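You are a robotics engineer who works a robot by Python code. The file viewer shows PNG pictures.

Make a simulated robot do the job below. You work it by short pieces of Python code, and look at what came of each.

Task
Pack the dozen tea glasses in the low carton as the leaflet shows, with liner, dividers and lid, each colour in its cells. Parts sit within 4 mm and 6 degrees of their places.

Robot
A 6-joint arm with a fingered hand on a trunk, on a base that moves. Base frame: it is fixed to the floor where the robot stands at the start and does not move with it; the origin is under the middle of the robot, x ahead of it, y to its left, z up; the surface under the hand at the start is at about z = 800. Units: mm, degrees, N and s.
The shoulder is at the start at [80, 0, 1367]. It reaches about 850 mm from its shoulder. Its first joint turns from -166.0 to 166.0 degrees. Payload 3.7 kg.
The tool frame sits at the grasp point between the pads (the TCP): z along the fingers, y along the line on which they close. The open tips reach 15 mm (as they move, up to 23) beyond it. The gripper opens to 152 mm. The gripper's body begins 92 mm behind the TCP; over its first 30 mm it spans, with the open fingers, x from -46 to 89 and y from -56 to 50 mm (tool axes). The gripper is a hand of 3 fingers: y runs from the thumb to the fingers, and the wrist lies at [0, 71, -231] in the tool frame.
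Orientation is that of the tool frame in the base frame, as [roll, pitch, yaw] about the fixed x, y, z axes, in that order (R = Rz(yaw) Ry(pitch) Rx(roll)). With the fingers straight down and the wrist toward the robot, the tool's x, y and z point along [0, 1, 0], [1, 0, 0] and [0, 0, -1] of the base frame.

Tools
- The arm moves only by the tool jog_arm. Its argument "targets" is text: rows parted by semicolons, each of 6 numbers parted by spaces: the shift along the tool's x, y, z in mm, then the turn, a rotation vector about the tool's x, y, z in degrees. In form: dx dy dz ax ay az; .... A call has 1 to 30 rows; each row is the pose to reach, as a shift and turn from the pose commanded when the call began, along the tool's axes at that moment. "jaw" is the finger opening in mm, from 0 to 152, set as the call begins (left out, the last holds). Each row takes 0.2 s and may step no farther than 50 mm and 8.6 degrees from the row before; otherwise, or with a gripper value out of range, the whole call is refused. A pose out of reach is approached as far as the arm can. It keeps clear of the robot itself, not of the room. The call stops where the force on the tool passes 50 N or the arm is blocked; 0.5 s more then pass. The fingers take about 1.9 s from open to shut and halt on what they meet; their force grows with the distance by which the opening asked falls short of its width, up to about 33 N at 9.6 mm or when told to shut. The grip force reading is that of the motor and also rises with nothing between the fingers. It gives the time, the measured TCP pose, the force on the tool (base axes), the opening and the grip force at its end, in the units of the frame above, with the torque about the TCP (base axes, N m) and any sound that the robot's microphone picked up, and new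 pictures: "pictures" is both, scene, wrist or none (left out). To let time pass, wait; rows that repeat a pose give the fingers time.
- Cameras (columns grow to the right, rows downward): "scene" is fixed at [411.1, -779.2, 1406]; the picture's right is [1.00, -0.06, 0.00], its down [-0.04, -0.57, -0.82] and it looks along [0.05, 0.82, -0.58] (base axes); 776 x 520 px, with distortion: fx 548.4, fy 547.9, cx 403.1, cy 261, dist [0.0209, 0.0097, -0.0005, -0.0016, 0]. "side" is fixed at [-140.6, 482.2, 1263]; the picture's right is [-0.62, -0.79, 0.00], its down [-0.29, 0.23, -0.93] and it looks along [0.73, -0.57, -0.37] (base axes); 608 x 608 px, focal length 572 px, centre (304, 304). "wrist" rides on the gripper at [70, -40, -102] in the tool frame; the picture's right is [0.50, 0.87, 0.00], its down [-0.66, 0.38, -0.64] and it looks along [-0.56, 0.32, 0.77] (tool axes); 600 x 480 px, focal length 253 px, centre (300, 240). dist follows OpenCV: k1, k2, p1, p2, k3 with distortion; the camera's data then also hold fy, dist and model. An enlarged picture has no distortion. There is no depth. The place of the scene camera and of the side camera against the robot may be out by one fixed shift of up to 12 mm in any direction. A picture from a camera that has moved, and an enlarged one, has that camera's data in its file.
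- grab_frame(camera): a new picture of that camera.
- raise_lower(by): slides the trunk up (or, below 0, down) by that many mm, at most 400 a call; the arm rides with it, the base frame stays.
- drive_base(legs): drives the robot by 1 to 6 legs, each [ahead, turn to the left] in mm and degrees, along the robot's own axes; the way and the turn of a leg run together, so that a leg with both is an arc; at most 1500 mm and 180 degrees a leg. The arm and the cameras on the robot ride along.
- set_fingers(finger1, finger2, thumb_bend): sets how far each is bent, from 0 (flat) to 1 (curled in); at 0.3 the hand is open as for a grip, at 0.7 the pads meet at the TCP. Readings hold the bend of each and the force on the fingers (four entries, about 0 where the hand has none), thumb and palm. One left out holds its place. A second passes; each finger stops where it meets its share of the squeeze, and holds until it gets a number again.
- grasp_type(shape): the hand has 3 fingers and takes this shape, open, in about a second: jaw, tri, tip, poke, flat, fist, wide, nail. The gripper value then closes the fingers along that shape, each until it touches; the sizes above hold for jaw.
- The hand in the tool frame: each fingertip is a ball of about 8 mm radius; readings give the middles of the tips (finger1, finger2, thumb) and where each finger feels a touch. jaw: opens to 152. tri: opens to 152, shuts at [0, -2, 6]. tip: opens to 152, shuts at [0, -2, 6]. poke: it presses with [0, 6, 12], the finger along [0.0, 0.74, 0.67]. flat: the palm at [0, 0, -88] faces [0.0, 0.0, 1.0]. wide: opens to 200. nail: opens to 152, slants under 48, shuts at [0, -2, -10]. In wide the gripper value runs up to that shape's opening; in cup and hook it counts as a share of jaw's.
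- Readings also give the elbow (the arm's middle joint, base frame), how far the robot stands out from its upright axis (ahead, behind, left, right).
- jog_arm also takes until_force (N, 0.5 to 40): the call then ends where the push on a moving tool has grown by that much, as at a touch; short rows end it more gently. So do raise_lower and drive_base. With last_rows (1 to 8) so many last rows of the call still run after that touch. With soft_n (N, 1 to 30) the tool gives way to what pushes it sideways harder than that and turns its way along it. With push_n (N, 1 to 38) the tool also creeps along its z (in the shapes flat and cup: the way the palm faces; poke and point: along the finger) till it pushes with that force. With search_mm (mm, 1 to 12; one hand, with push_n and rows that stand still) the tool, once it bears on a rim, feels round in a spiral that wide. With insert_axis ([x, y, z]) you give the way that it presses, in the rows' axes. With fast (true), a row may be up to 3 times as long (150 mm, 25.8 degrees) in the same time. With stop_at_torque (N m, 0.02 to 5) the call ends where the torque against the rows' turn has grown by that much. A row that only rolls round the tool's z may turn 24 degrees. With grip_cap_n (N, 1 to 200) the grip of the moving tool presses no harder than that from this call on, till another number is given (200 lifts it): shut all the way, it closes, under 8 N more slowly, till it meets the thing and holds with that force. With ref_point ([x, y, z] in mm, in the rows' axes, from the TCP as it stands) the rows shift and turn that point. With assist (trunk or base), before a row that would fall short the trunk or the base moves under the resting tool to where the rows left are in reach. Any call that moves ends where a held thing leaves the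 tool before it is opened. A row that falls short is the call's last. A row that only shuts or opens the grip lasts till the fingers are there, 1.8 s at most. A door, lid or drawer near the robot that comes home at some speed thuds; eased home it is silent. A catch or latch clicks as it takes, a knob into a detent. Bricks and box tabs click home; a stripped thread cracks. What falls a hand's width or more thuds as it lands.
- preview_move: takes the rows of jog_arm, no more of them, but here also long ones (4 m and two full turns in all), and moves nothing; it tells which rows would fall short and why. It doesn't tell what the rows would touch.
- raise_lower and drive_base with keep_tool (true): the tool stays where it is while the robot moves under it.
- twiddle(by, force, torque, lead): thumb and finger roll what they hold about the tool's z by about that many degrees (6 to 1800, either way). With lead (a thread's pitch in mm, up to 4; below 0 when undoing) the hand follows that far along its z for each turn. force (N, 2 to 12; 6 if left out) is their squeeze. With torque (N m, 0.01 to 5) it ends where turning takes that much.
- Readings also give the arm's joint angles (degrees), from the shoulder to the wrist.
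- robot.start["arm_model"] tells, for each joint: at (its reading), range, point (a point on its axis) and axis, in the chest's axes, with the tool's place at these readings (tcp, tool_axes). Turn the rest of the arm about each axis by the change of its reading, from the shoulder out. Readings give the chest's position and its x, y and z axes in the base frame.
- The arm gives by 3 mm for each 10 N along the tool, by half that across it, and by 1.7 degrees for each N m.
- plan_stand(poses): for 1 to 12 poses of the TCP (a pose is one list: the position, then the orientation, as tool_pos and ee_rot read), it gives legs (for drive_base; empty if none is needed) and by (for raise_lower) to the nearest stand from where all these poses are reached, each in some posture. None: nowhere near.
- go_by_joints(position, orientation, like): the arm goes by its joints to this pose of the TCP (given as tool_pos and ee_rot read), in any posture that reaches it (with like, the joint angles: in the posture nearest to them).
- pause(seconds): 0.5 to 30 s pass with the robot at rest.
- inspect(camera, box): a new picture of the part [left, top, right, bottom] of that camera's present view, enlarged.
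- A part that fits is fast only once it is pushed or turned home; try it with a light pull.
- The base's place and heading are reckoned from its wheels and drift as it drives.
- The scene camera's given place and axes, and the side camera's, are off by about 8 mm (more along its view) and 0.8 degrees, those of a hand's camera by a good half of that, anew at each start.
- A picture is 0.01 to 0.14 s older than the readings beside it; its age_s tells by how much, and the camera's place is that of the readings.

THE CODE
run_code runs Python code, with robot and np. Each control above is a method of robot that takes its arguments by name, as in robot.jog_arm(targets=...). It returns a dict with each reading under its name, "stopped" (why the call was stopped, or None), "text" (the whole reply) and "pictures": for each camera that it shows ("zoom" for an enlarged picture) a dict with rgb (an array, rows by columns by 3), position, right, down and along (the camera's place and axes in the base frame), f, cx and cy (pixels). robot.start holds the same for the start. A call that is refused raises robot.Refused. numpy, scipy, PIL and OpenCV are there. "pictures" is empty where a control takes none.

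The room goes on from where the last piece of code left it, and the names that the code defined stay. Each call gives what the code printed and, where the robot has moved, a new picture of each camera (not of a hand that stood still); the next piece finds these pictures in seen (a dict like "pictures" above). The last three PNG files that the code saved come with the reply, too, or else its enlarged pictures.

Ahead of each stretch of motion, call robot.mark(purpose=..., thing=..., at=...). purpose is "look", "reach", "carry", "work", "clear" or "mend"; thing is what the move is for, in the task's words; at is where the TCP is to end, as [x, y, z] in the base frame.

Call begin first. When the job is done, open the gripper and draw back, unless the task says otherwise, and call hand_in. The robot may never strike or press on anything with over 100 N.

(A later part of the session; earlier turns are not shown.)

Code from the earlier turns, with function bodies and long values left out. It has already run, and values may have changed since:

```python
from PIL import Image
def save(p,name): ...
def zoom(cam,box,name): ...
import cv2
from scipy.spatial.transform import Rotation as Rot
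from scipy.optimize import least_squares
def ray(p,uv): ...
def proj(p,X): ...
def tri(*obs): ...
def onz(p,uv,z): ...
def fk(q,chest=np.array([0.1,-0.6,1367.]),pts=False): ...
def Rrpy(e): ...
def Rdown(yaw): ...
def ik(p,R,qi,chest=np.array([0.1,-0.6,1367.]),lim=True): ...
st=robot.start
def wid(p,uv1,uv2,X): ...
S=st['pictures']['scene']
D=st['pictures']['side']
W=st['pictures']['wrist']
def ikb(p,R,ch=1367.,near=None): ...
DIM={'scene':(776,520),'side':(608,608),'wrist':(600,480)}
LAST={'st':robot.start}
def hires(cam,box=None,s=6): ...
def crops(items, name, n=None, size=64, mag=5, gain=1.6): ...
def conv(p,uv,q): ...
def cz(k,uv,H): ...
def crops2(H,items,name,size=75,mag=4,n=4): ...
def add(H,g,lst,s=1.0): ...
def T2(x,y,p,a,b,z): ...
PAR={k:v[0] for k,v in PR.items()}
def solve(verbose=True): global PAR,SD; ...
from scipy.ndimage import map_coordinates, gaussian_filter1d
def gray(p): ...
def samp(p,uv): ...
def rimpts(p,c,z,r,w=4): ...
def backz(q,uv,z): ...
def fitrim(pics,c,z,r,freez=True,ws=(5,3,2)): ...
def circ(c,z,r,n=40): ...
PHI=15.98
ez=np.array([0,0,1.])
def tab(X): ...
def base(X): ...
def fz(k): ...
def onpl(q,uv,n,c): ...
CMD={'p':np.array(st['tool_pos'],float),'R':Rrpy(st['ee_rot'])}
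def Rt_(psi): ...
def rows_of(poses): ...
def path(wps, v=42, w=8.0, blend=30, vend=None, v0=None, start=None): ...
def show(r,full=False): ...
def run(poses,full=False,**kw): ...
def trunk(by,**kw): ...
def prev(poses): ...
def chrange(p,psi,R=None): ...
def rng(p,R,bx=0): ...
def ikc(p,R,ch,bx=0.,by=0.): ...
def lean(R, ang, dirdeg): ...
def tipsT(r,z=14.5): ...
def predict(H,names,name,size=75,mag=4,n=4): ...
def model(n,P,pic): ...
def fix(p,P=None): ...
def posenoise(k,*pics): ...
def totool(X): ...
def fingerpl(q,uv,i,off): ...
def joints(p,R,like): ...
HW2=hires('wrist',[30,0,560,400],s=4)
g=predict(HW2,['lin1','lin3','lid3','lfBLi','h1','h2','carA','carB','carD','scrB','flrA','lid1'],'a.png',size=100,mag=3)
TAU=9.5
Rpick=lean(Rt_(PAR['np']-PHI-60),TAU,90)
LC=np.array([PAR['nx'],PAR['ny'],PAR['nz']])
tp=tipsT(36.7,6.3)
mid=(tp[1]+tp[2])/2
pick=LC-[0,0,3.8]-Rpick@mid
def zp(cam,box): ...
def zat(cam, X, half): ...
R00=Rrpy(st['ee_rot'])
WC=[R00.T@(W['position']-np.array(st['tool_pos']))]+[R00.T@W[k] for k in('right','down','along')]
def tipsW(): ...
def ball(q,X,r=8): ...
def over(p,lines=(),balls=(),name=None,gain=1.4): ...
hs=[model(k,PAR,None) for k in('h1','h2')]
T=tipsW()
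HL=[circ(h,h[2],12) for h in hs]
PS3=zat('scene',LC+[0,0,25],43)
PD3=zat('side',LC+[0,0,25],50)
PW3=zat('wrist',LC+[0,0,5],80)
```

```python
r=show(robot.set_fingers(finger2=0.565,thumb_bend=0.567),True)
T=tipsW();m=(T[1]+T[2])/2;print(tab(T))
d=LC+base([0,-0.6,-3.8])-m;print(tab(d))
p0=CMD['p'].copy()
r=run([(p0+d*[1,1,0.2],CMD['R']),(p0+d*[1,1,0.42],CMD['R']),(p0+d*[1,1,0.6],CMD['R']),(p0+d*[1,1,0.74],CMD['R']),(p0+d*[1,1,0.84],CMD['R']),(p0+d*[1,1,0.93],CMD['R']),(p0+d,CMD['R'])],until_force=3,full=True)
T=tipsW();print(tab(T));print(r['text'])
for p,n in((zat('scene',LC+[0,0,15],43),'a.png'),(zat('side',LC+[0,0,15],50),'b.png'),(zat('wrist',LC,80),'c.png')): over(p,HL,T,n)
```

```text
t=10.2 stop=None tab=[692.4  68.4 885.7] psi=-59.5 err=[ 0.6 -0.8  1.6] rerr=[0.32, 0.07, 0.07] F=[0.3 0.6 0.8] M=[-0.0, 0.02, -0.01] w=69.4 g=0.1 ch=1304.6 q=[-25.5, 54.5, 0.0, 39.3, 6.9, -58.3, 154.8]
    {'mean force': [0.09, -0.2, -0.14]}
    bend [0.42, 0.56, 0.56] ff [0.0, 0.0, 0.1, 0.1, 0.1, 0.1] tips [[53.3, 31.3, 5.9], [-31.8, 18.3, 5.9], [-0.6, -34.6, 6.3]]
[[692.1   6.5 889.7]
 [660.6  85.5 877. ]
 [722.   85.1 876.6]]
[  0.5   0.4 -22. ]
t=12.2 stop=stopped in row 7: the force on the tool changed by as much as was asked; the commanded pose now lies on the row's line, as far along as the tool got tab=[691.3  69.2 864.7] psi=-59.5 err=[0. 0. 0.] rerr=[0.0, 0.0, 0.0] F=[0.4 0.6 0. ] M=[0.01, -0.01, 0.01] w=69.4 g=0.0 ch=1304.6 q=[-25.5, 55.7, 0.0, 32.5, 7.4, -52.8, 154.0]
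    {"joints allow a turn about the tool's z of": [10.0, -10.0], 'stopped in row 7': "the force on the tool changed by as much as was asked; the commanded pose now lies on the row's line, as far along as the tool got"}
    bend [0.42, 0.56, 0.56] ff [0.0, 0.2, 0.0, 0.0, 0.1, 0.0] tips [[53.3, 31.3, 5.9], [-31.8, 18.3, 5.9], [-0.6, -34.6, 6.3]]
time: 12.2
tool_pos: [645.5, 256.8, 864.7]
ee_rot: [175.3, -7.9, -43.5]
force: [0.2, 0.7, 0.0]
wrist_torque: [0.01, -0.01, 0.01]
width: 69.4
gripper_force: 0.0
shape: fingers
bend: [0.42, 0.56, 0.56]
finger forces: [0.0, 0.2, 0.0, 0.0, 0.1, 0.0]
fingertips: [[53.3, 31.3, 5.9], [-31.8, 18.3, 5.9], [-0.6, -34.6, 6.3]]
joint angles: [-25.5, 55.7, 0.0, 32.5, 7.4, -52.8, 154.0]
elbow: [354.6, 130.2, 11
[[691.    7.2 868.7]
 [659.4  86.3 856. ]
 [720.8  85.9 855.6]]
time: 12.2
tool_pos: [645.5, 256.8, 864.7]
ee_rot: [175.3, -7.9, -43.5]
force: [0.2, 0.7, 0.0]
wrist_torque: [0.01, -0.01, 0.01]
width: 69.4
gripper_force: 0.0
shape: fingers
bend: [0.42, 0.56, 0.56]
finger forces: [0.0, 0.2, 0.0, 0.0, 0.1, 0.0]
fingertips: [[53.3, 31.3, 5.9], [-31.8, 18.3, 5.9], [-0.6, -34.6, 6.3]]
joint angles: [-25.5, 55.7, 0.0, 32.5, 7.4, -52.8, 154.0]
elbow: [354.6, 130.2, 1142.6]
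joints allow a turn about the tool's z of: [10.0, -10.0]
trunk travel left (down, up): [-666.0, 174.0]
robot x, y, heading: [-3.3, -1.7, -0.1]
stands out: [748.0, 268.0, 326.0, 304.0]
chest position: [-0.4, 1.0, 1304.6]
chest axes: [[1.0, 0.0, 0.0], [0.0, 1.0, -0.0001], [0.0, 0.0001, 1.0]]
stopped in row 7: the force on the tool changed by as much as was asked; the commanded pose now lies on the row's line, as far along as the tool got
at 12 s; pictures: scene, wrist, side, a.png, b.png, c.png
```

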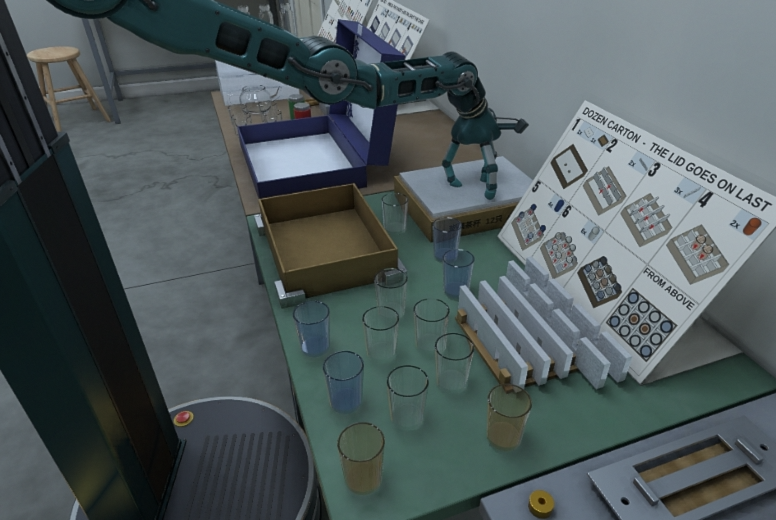

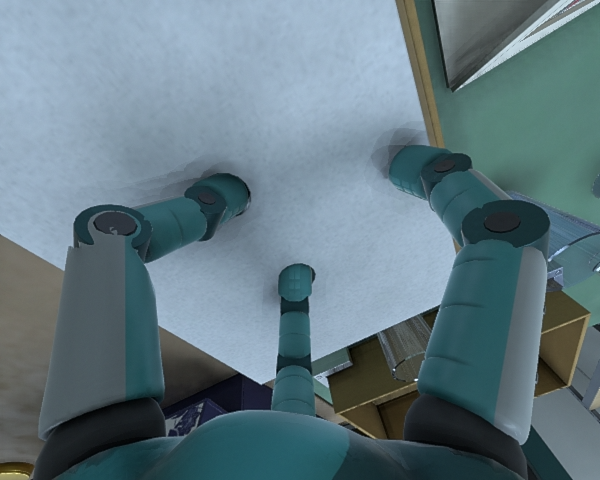

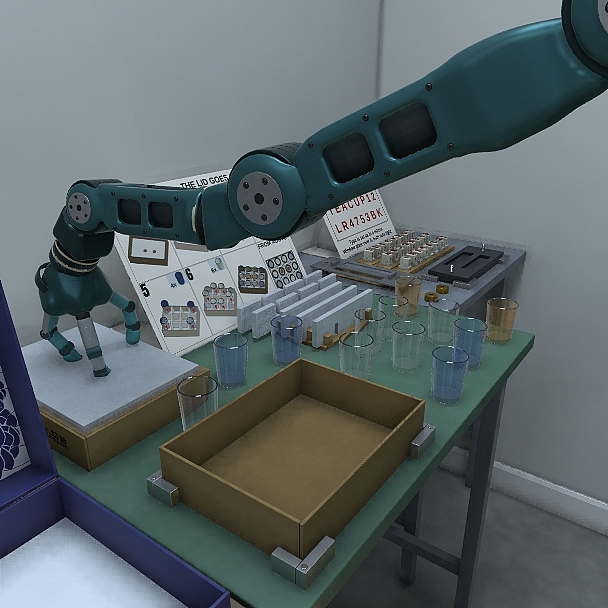

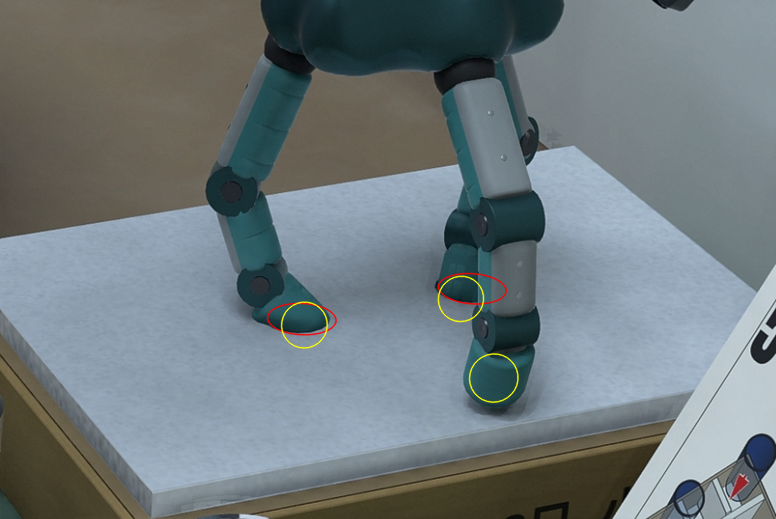

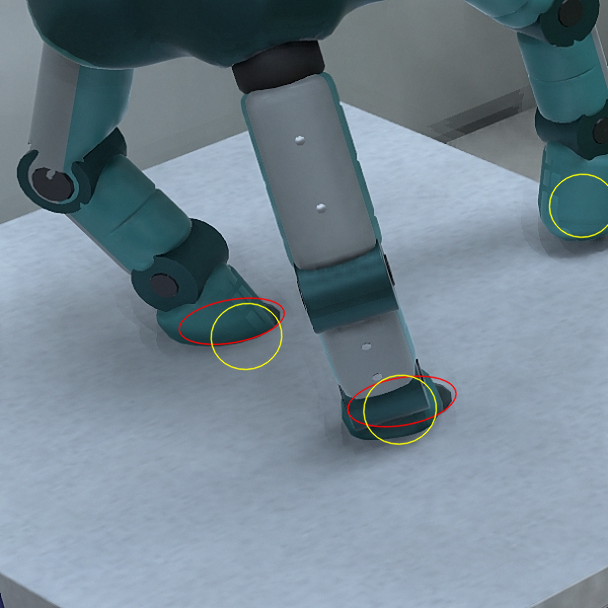

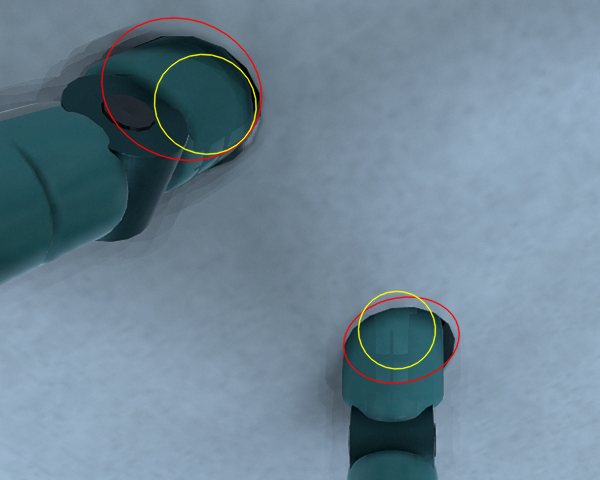

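```python
p0=CMD['p'].copy();d=base([1.3,-0.3,-1.4])
r=run([(p0+d*[1,1,0.3],CMD['R']),(p0+d,CMD['R'])],until_force=3,grip_cap_n=18,full=True)
print(tab(tipsW()))
r=show(robot.set_fingers(finger2=0.585,thumb_bend=0.585),True)
T=tipsW();print(tab(T));print(r['text'])
for p,n in((zat('side',LC+[0,0,15],50),'b.png'),(zat('wrist',LC,80),'c.png')): over(p,HL,T,n)
```

```text
t=13.1 stop=None tab=[692.8  69.6 863.4] psi=-59.5 err=[0.3 0.8 0.1] rerr=[0.0, 0.0, 0.0] F=[ 0.4 -0.7  0. ] M=[0.01, 0.04, 0.0] w=69.4 g=0.4 ch=1304.6 q=[-25.5, 56.6, 0.0, 30.2, 7.6, -51.5, 153.7]
    {'touch': [None, [-40.3, 19.7, 1.6], None], "joints allow a turn about the tool's z of": [10.0, -10.0]}
    bend [0.42, 0.56, 0.56] ff [0.1, 0.8, 0.0, 0.1, 0.0, 0.0] tips [[53.3, 31.3, 5.9], [-30.1, 17.3, 6.2], [-0.6, -34.6, 6.3]]
[[692.6   7.7 867.4]
 [662.7  85.8 854.5]
 [722.4  86.3 854.3]]
t=14.3 stop=None tab=[692.8  69.6 863.2] psi=-59.5 err=[ 0.3  0.8 -0.1] rerr=[0.0, 0.0, 0.0] F=[ 0.3 -1.2 -0.2] M=[0.03, -0.01, 0.0] w=64.6 g=0.1 ch=1304.6 q=[-25.5, 56.6, 0.0, 30.3, 7.5, -51.4, 153.7]
    {'mean force': [-0.1, -0.14, 0.24], 'touch': [None, [-32.7, 14.4, 3.2], None]}
    bend [0.42, 0.57, 0.59] ff [0.1, 0.4, 0.0, 0.0, 0.4, 0.0] tips [[53.3, 31.3, 5.9], [-30.0, 17.0, 3.7], [-0.1, -28.4, 6.0]]
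[[692.6   7.7 867.2]
 [663.1  86.2 856.8]
 [717.3  82.9 855. ]]
time: 14.3
tool_pos: [646.9, 257.7, 863.2]
ee_rot: [175.3, -7.9, -43.5]
force: [0.6, -1.1, -0.2]
mean force: [-0.1, -0.14, 0.24]
wrist_torque: [0.03, 0.0, 0.0]
width: 64.6
gripper_force: 0.1
shape: fingers
bend: [0.42, 0.57, 0.59]
finger forces: [0.1, 0.4, 0.0, 0.0, 0.4, 0.0]
fingertips: [[53.3, 31.3, 5.9], [-30.0, 17.0, 3.7], [-0.1, -28.4, 6.0]]
touch: [-, [-32.7, 14.4, 3.2], -]
joint angles: [-25.5, 56.6, 0.0, 30.3, 7.5, -51.4, 153.7]
elbow: [356.1, 130.8, 1146.2]
trunk travel left (down, up): [-666.0, 174.0]
robot x, y, heading: [-3.3, -1.7, -0.1]
stands out: [750.0, 268.0, 326.0, 304.0]
chest position: [-0.3, 1.1, 1304.6]
chest axes: [[1.0, 0.0, -0.0001], [0.0, 1.0, -0.0001], [0.0001, 0.0001, 1.0]]
at 14 s; pictures: scene, wrist, side, b.png, c.png
```

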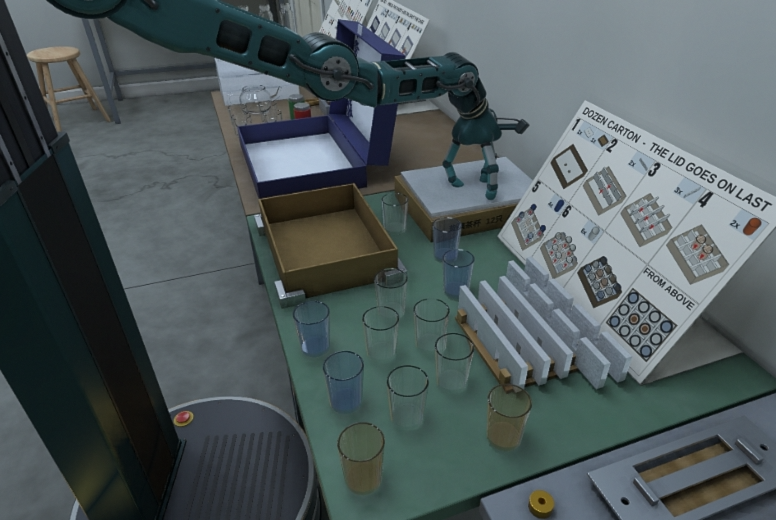

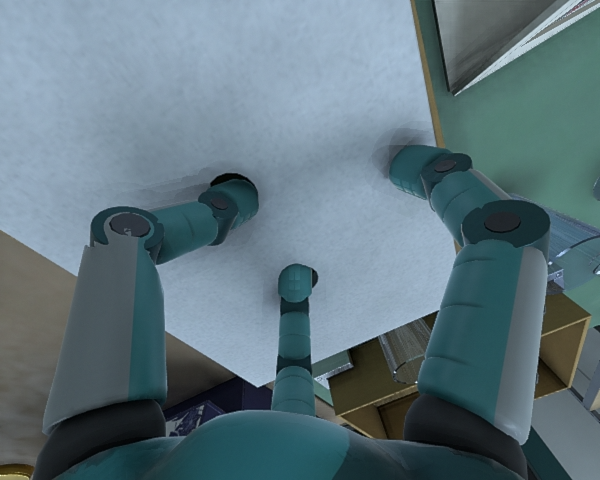

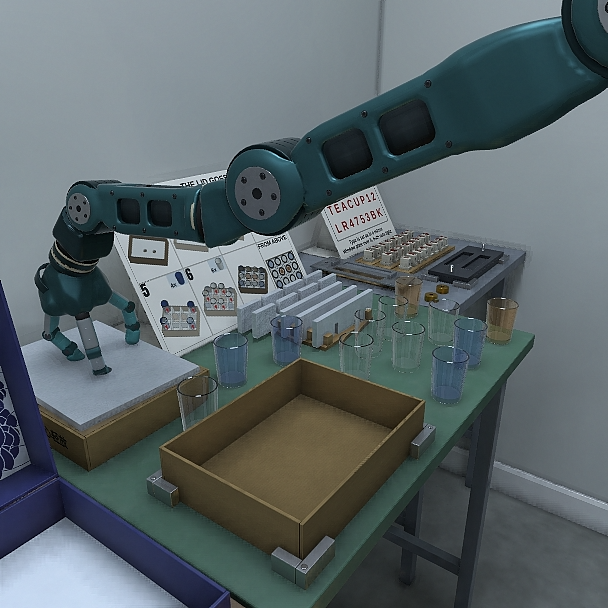

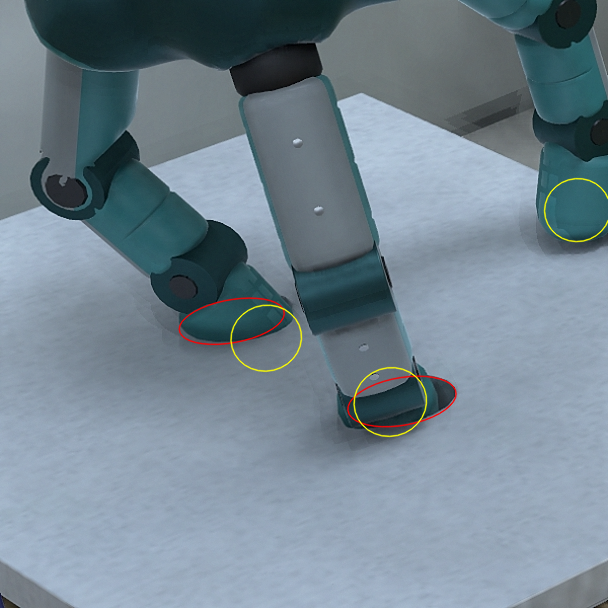

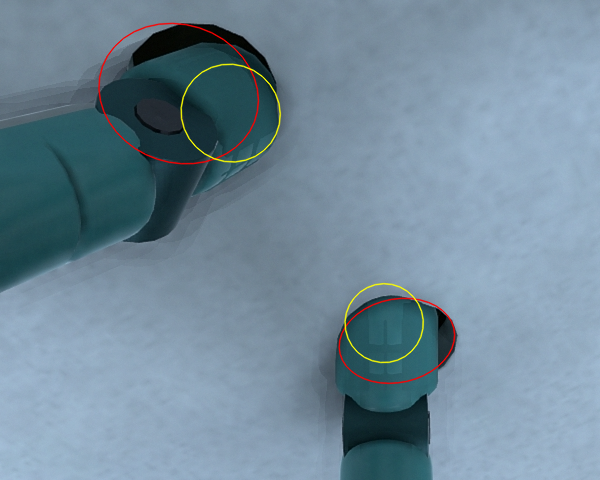

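```python
r=show(robot.set_fingers(finger2=0.615,thumb_bend=0.612),True)
T=tipsW();print(tab(T))
for p,n in((zat('scene',LC+[0,0,15],43),'a.png'),(zat('side',LC+[0,0,15],50),'b.png'),(zat('wrist',LC,80),'c.png')): over(p,HL,T,n)
```

```text
t=15.6 stop=None tab=[692.5  69.8 863.2] psi=-59.5 err=[-0.1  0.9 -0.1] rerr=[0.04, 0.14, -0.01] F=[0.5 0.4 0.9] M=[0.03, 0.07, -0.01] w=62.6 g=8.1 ch=1304.6 q=[-25.5, 56.6, 0.0, 30.3, 7.6, -51.5, 153.7]
    {'mean force': [-0.13, -0.43, 1.79], 'touch': [None, [-27.5, 13.9, 6.3], [-1.0, -24.2, 5.0]]}
    bend [0.42, 0.57, 0.6] ff [0.1, 8.6, 0.1, 0.1, 6.8, 0.0] tips [[53.3, 31.3, 5.9], [-26.9, 15.6, 8.1], [-0.4, -26.1, 4.8]]
[[692.2   7.8 867.2]
 [665.4  83.7 852.8]
 [714.8  82.3 856.2]]
at 16 s; pictures: scene, wrist, side, a.png, b.png, c.png
```

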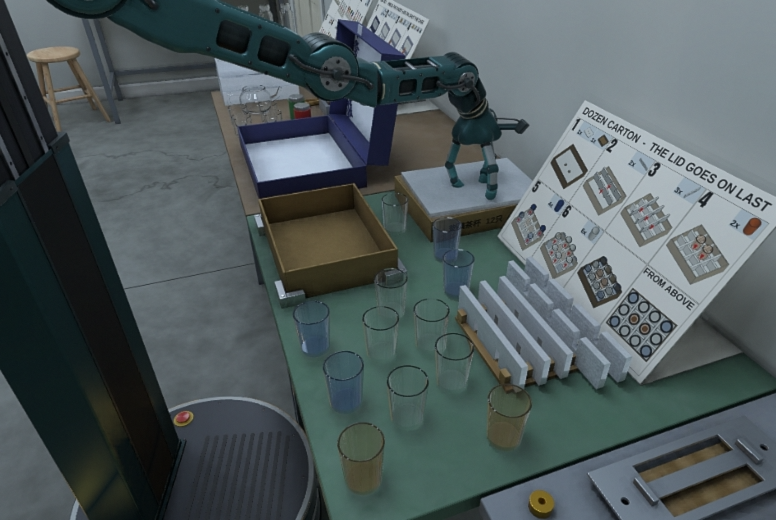

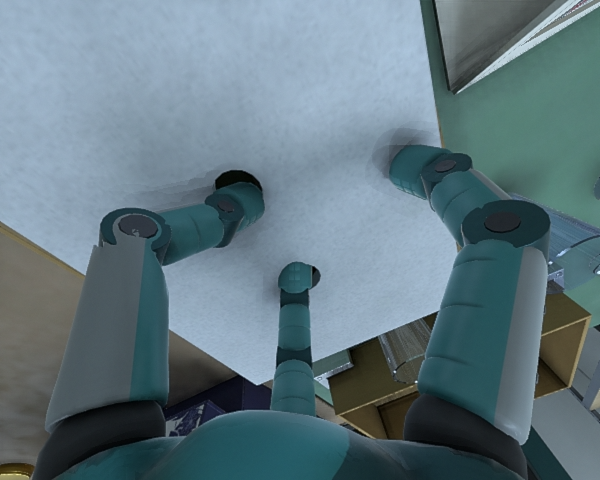

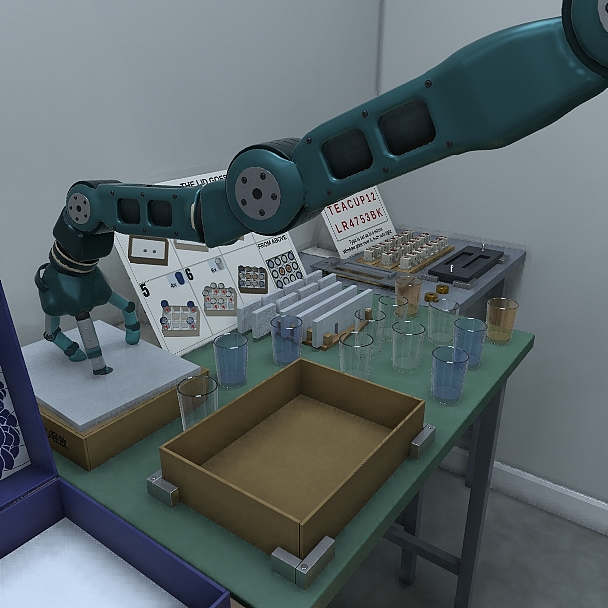

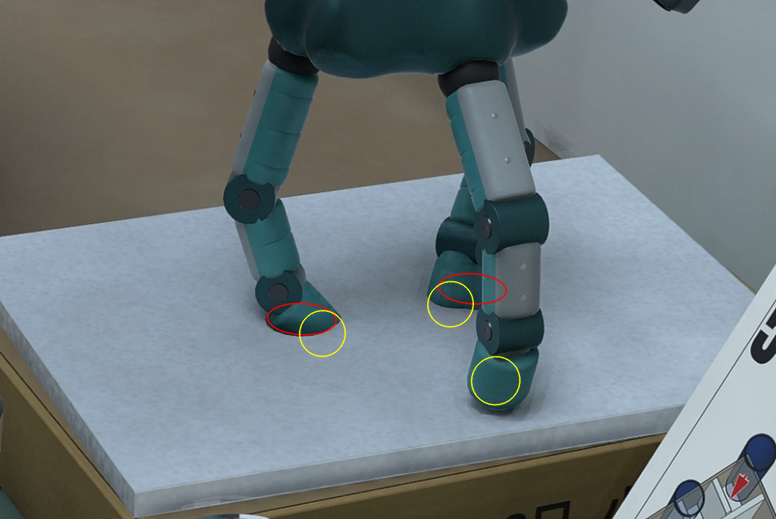

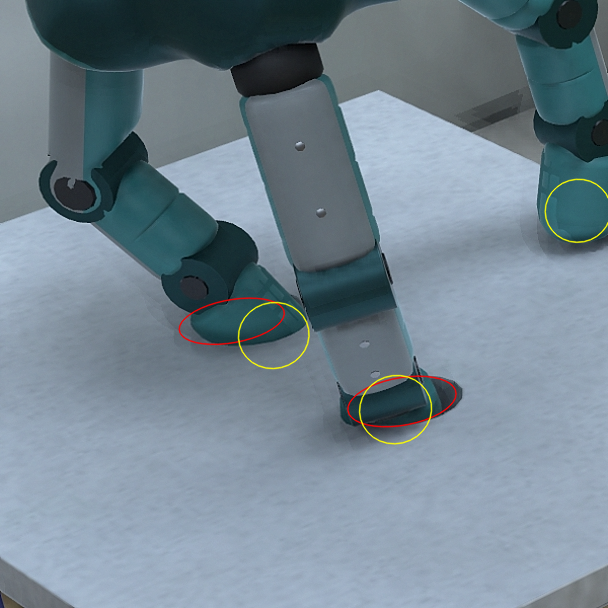

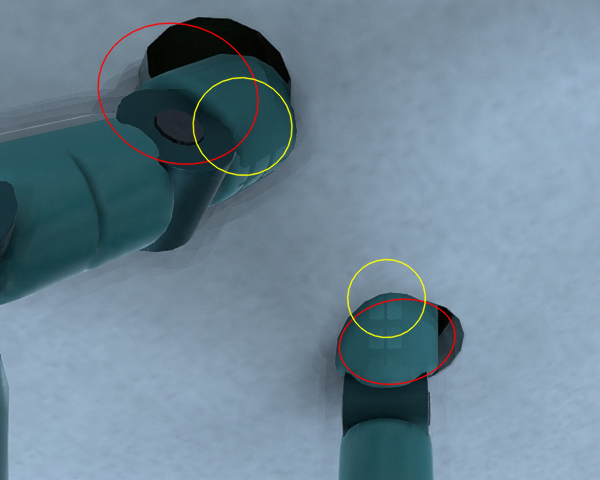

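```python
CC=np.array([PAR['cx'],PAR['cy'],PAR['cz']])
robot.mark(purpose='carry',thing='liner',at=[float(v) for v in CC+base([20,0,-45])])
r=trunk(30);show(r,True)
T=tipsW();print(tab(T))
def rect(c,phi,lx,ly,z=None):
    z=c[2] if z is None else z
    return np.array([T2(c[0],c[1],phi,a*lx/2,b*ly/2,z) for a,b in[(-1,-1),(1,-1),(1,1),(-1,1),(-1,-1)]])
LIDr=rect([PAR['dx'],PAR['dy'],PAR['dz']],PAR['dp'],PAR['dl'],PAR['dw'])
over(zat('scene',LC+[0,0,15],62),[LIDr],T,'a.png');over(zat('side',LC+[0,0,15],110),[LIDr],T,'b.png')
```

```text
t=16.7 stop=None tab=[692.5  69.9 894.2] psi=-59.6 err=[-0.1  1.   0.9] rerr=[-0.12, -0.19, -0.09] F=[-0.3  0.8 -0.3] M=[0.0, 0.01, 0.04] w=62.7 g=7.2 ch=1337.6 q=[-25.7, 56.2, 0.0, 30.5, 7.1, -51.2, 153.9]
    {'touch': [None, [-26.5, 14.7, 8.1], [-1.3, -23.8, 5.1]]}
t=16.7 stop=None tab=[692.5  69.9 894.2] psi=-59.6 err=[-0.1  1.   0.9] rerr=[-0.12, -0.19, -0.09] F=[-0.3  0.8 -0.3] M=[0.0, 0.01, 0.04] w=62.7 g=7.2 ch=1337.6 q=[-25.7, 56.2, 0.0, 30.5, 7.1, -51.2, 153.9]
    {'touch': [None, [-26.5, 14.7, 8.1], [-1.3, -23.8, 5.1]]}
    bend [0.42, 0.57, 0.6] ff [0.1, 7.2, 0.1, 0.0, 6.9, 0.0] tips [[53.3, 31.3, 5.9], [-27.2, 15.0, 8.2], [-0.4, -26.1, 4.8]]
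[[692.1   7.9 898.4]
 [665.9  84.3 883.5]
 [714.9  82.3 887.3]]
at 17 s; pictures: scene, wrist, side, a.png, b.png
```

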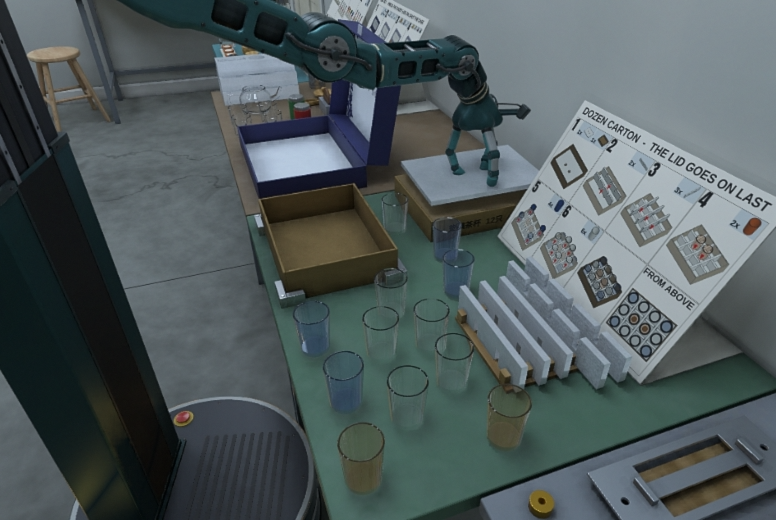

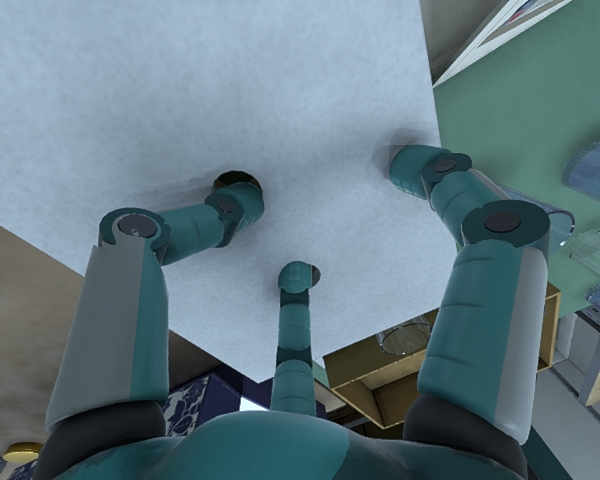

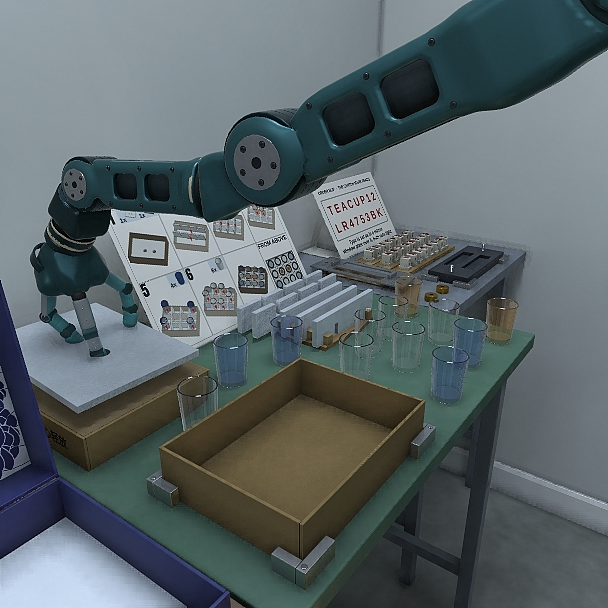

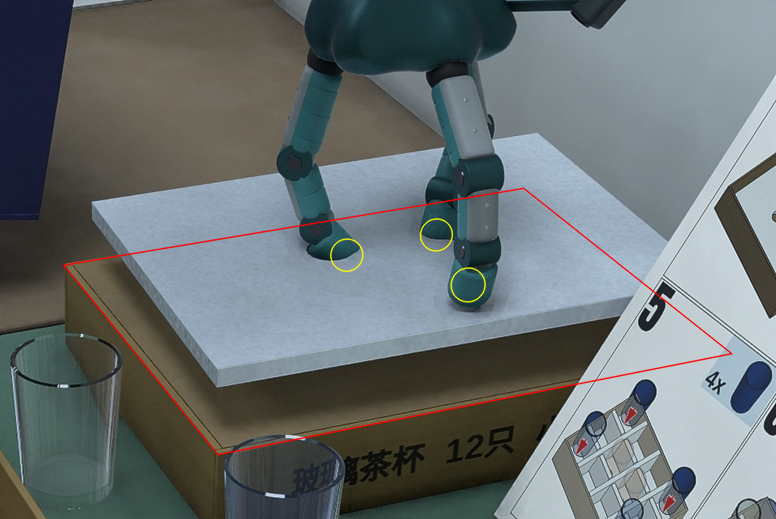

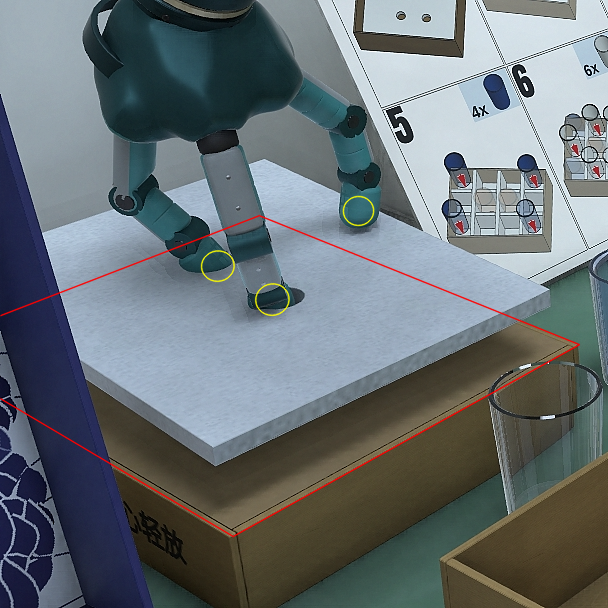

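```python
PHI=16.08
ex=np.array([np.cos(np.radians(PHI)),np.sin(np.radians(PHI)),0]);ey=np.array([-ex[1],ex[0],0]);TB=np.stack([ex,ey,ez],1)
def edgepts(p,q,A,B,inside,w,pol,n=30,thr=1.0):
    gray(p);t=np.linspace(0.04,0.96,n)[:,None];X=A+(B-A)*t
    dep=(X-q['position'])@q['along'];X=X[dep>20]
    if len(X)<2: return np.zeros((0,2))
    uv=proj(q,X);d=uv[-1]-uv[0];d/=np.linalg.norm(d);nr=np.array([-d[1],d[0]])
    if (proj(q,X[len(X)//2]+inside)-uv[len(X)//2])@nr<0: nr=-nr
    s=np.arange(-w,w+.01,0.25);h,wd=p['rgb'].shape[:2]
    ok=(uv[:,0]>w+3)&(uv[:,0]<wd-w-3)&(uv[:,1]>w+3)&(uv[:,1]<h-w-3);uv=uv[ok]
    if not len(uv): return np.zeros((0,2))
    I=sum(samp(p,uv[:,None]+s[None,:,None]*nr+k*d) for k in(-2,-1,0,1,2))/5
    Gd=gaussian_filter1d(I,2,axis=1,order=1,mode='nearest')*4
    Gd=Gd*pol if pol else np.abs(Gd)
    j=Gd.argmax(1);ok=(Gd.max(1)>thr)&(j>1)&(j<len(s)-2)
    return (uv+s[j][:,None]*nr)[ok]
def fitpose(edges,pics,c,R,ws=(12,6,3),prior=(20,10),name=None,free=None):
    # edges: (A,B,inward vector,polarity[,cams]) in the object's frame
    c0,R0_=np.array(c,float),R.copy();x=np.zeros(6);Q=[fix(p) for p in pics]
    sg=np.array(prior if len(prior)==6 else [prior[0]]*3+[prior[1]]*3,float)
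    def pose(x): return c0+TB@x[:3],Rot.from_rotvec(TB@np.radians(x[3:])).as_matrix()@R0_
    for w in ws:
        c,R=pose(x);M=[]
        for ip,(p,q) in enumerate(zip(pics,Q)):
            for e in edges:
                if len(e)>4 and p['cam'] not in e[4]: continue
                A,B,ins=[np.array(v,float) for v in e[:3]]
                u=edgepts(p,q,c+R@A,c+R@B,R@ins,w,e[3])
                if len(u):
                    d=((u[:,0]-q['cx'])/q['f'])[:,None]*q['right']+((u[:,1]-q['cy'])/q['f'])[:,None]*q['down']+q['along']
                    M.append((ip,A,B,d/np.linalg.norm(d,axis=1)[:,None],u))
        def f(x):
            c,R=pose(x);r=[]
            for ip,A,B,d,u in M:
                q=Q[ip];n=np.cross(c+R@A-q['position'],c+R@B-q['position']);n/=np.linalg.norm(n)
                r.append(d@n*q['f']*(0.5 if pics[ip]['cam']=='wrist' else 1))
            return np.r_[np.concatenate(r),x/sg]
        s=least_squares(f,x,loss='cauchy',f_scale=max(0.6,w/6));x=s.x
    c,R=pose(x);r=s.fun[:-6]
    print('fit',tab(c),'rot',np.round(np.degrees(Rot.from_matrix(TB.T@R).as_rotvec()),2).tolist(),'n',len(r),'inl',int((np.abs(r)<1).sum()),'med',np.median(np.abs(r)).round(2))
    if name:
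        ims=[over(p,[np.array([c+R@np.array(e[0],float),c+R@np.array(e[1],float)]) for e in edges if len(e)<5 or p['cam'] in e[4]]) for p in pics]
        sheet(ims,name)
    return c,R
def sheet(ims,name,n=2):
    rows=[ims[i:i+n] for i in range(0,len(ims),n)]
    Wd=max(sum(i.shape[1] for i in r) for r in rows);Hd=sum(max(i.shape[0] for i in r) for r in rows);o=np.zeros((Hd,Wd,3),np.uint8);y=0
    for r in rows:
        x=0
        for i in r: o[y:y+i.shape[0],x:x+i.shape[1]]=i;x+=i.shape[1]
        y+=max(i.shape[0] for i in r)
    Image.fromarray(o).save(name)
def topedges(lx,ly,pol=1,z=0):
    a,b=lx/2,ly/2
    return [((-a,-b,z),(a,-b,z),(0,1,0),pol),((-a,b,z),(a,b,z),(0,-1,0),pol),((-a,-b,z),(-a,b,z),(1,0,0),pol),((a,-b,z),(a,b,z),(-1,0,0),pol)]
def Rz_(a): return Rot.from_euler('z',a,degrees=True).as_matrix()
def tool():
    s=LAST['st'];return np.array(s['tool_pos'],float),Rrpy(s['ee_rot'])
ELIN=topedges(257.7,190.2)
pics=[zat('scene',LC+[0,0,15],62),zat('side',LC+[0,0,15],110),zp('wrist',[0,0,600,480])]
c,R=fitpose(ELIN,pics,LC+base([0,-4,31]),Rz_(PHI-2.5),ws=(16,8,4,3),name='a.png')
tp_,tR=tool();HOLD=(tR.T@(c-tp_),tR.T@R);print(HOLD[0])
def tcp_for(c,R,hold=None):
    h=hold or HOLD;Rt=R@h[1].T;return c-Rt@h[0],Rt
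CC=np.array([PAR['cx'],PAR['cy'],PAR['cz']]);print(tab(CC))
pp,RR=tcp_for(CC+[0,0,22],Rz_(PHI+90));print(tab(pp),rng(tab(pp),RR))
```

```text
fit [690.6  82.3 887.8] rot [-0.09, -1.23, -2.83] n 249 inl 237 med 0.22
[-13.6  -5.5   4.1]
[352.8  26.7 863.2]
[366.3  29.6 891.4] (1449, 1479, 60)
at 17 s; pictures: a.png
```

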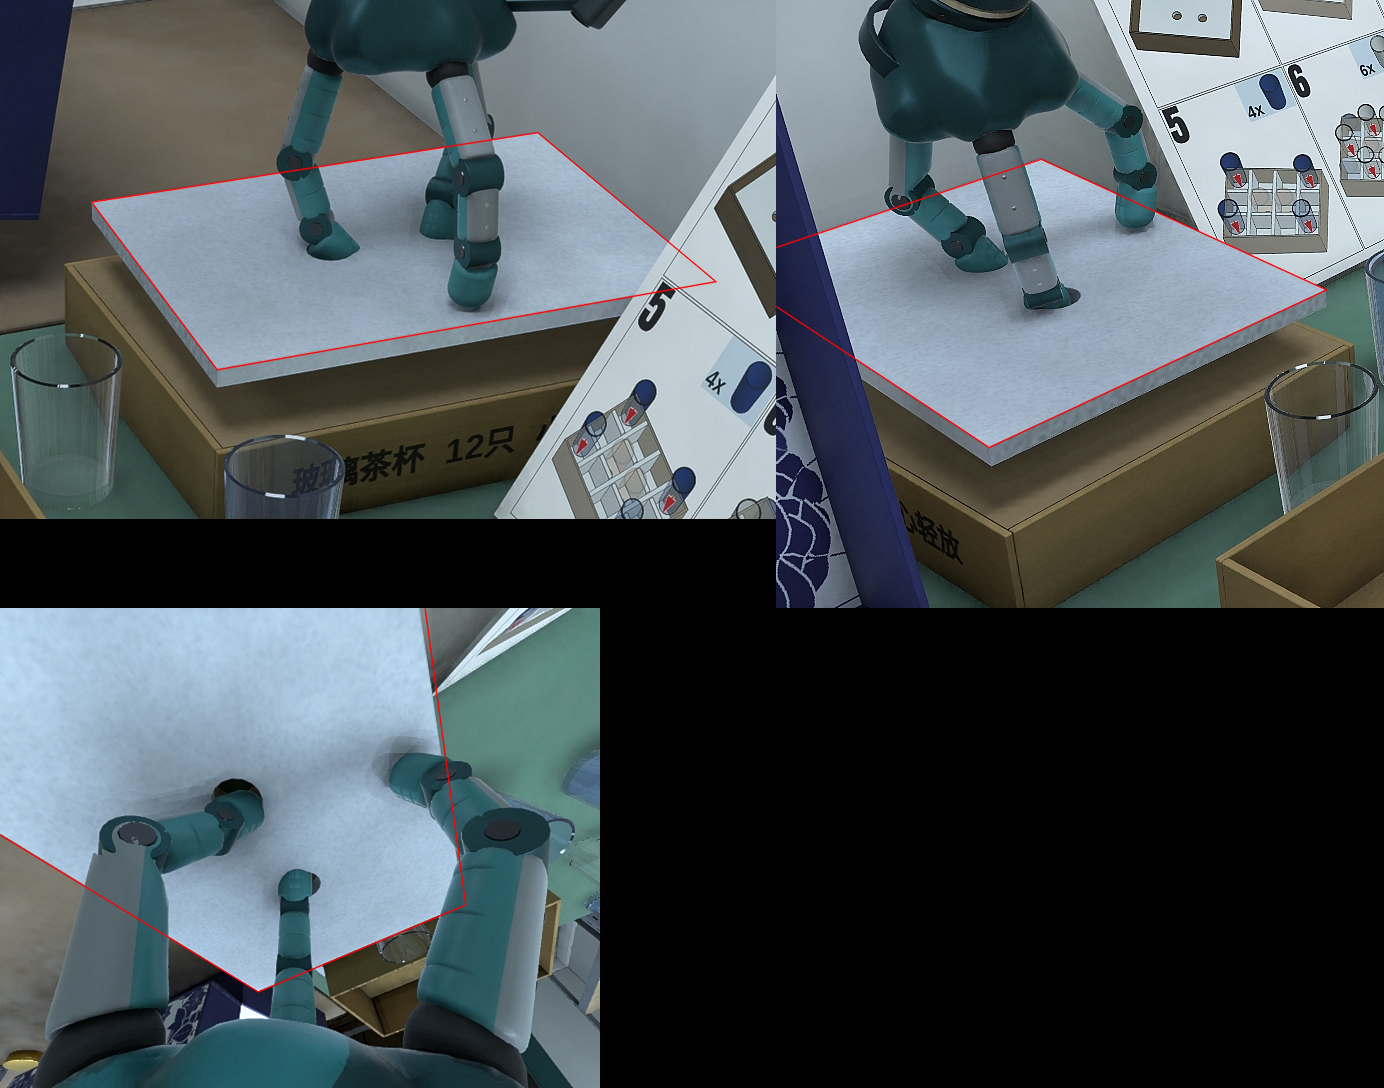

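```python
def check(poses,ch=None):
    ch=ch or LAST['st']['chest position'][2];o=[]
    for p,R in poses:
        s=ikc(p,R,ch);o.append(None if s is None else [round(s[k]) for k in('q4','q6','q7')]+[round(s['el'][2])])
    bad=[i for i,s in enumerate(o) if s is None or s[1]<-114 or s[0]>145 or s[0]<20 or abs(s[2])>170]
    jump=[i for i in range(1,len(o)) if o[i] and o[i-1] and abs(o[i][2]-o[i-1][2])>40]
    print('rows',len(o),'bad',bad,'jump',jump,o[::max(1,len(o)//6)],o[-1]);return not bad and not jump
r=trunk(136)
wp=[tcp_for(base(c_),Rz_(PHI+a)) for c_,a in [((570,50,985),14),((440,30,925),60),((356,26.7,900),88),((352.8,26.7,886),90)]]
ps=path(wp,v=30,w=6,blend=25,vend=6,v0=8)
if check(ps):
    r=run(ps,full=True)
    tp_,tR=tool();c,R=tp_+tR@HOLD[0],tR@HOLD[1]
    pics=[zat('scene',c,72),zat('side',c,160)]
    c,R=fitpose(ELIN,pics,c,R,ws=(12,6,3,3),name='a.png')
```

```text
t=18.8 stop=None tab=[ 695.3   68.5 1028.4] psi=-59.7 err=[ 2.6  0.8 -0.9] rerr=[-0.12, -0.19, -0.09] F=[-0.3 -0.4 -0.5] M=[-0.05, -0.02, -0.02] w=62.7 g=6.9 ch=1472.2 q=[-25.6, 56.4, 0.0, 30.2, 7.2, -51.0, 153.8]
    {'touch': [None, [-25.6, 13.9, 7.6], [-1.7, -24.2, 5.8]]}
rows 19 bad [] jump [] [[43, -58, 152, 1280], [74, -73, 140, 1198], [86, -81, 124, 1167], [91, -89, 107, 1150], [95, -97, 90, 1139], [99, -106, 74, 1132], [98, -109, 61, 1130]] [98, -109, 61, 1130]
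t=23.0 stop=None tab=[367.2  27.6 892.5] psi=33.3 err=[ 0.8 -2.   0.2] rerr=[-0.09, 0.15, 0.03] F=[-0.5 -0.1 -0.5] M=[0.01, -0.02, 0.02] w=62.7 g=7.4 ch=1472.2 q=[-15.0, -1.4, 0.0, 98.4, 33.7, -109.4, 61.3]
    {'touch': [None, [-25.8, 12.8, 7.2], [-0.7, -23.9, 5.3]], "joints allow a turn about the tool's z of": [100.0, -10.0]}
    bend [0.42, 0.58, 0.6] ff [0.0, 7.2, 0.0, 0.0, 7.1, 0.1] tips [[53.3, 31.3, 5.9], [-27.2, 15.0, 8.2], [-0.4, -26.1, 4.8]]
fit [355.6  27.2 887. ] rot [-0.08, 0.16, 90.14] n 218 inl 209 med 0.02
at 23 s; pictures: scene, wrist, side, a.png
```

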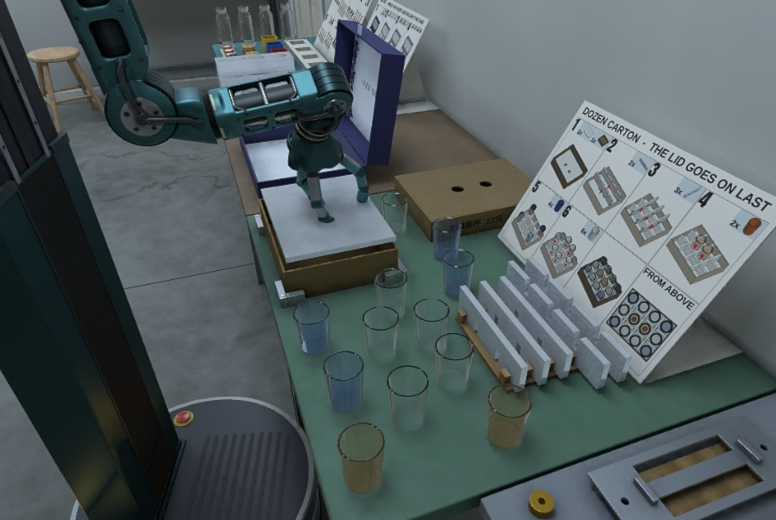

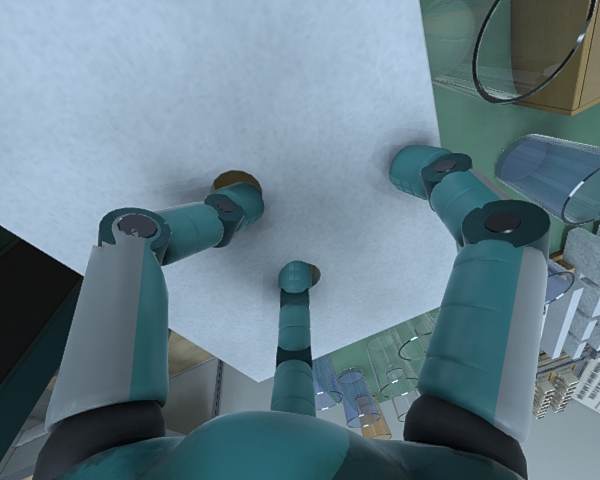

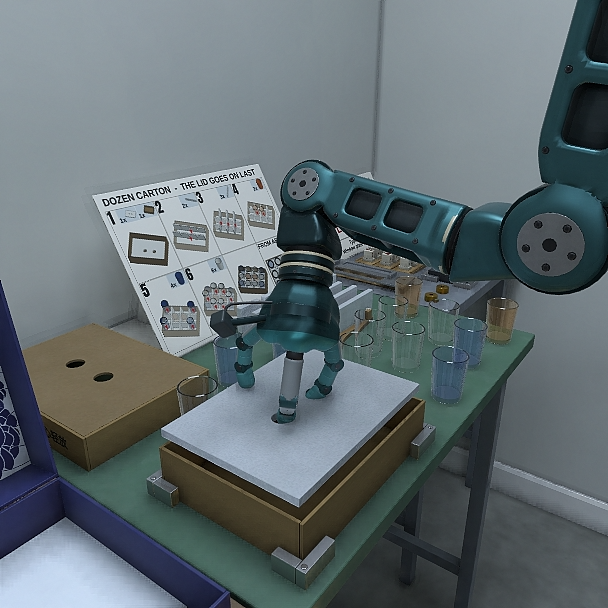

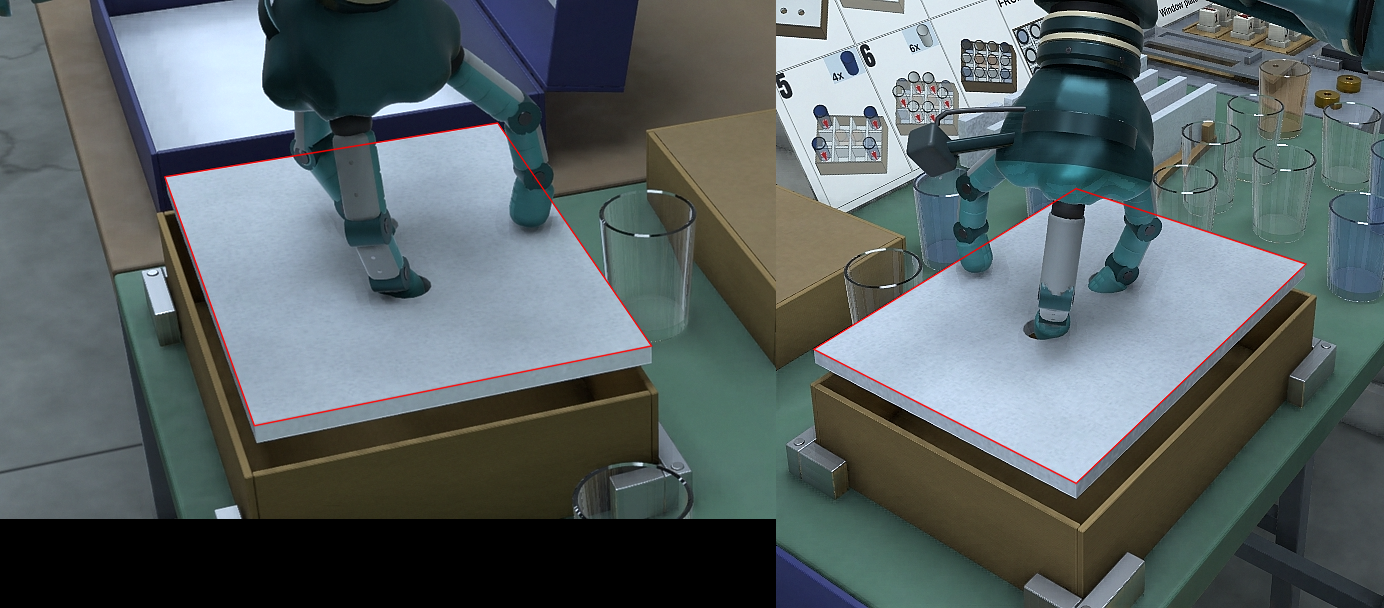

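```python
def nudge(d,rot=(0,0,0),about=None,n=3,lead=1.6,**kw):
    # relative move in table axes; the sideways part leads the vertical one
    p0,R0_=CMD['p'].copy(),CMD['R'].copy();about=p0 if about is None else about;ps=[]
    for i in range(1,n+1):
        t=i/n;u=min(1,t*lead);Rr=Rot.from_rotvec(TB@np.radians(np.array(rot,float)*u)).as_matrix()
        ps.append((about+Rr@(p0-about)+base([d[0]*u,d[1]*u,d[2]*t]),Rr@R0_))
    return run(ps,**kw)
e=tab(CC-c)
r=nudge([e[0],e[1],-10],rot=(0,0,-0.14),about=c)
c=c+base([e[0],e[1],-10])
c,R=fitpose(ELIN,[zat('scene',c,72),zat('side',c,160)],c,R,ws=(8,4,3),name='a.png')
```

```text
t=24.0 stop=None tab=[364.8  28.7 881.9] psi=33.2 err=[ 1.3 -0.4 -0.4] rerr=[-0.2, 0.32, 0.07] F=[ 0.1 -0.3 -0.1] M=[0.01, 0.02, 0.01] w=62.7 g=6.9 ch=1472.2 q=[-15.1, -1.5, 0.0, 96.4, 33.3, -107.6, 60.3]
    {'touch': [None, [-25.5, 13.4, 8.2], [-1.4, -23.3, 5.4]], "joints allow a turn about the tool's z of": [100.0, -10.0]}
fit [354.3  27.7 877.5] rot [-0.05, 0.21, 90.05] n 223 inl 204 med 0.05
at 24 s; pictures: scene, wrist, side, a.png
```

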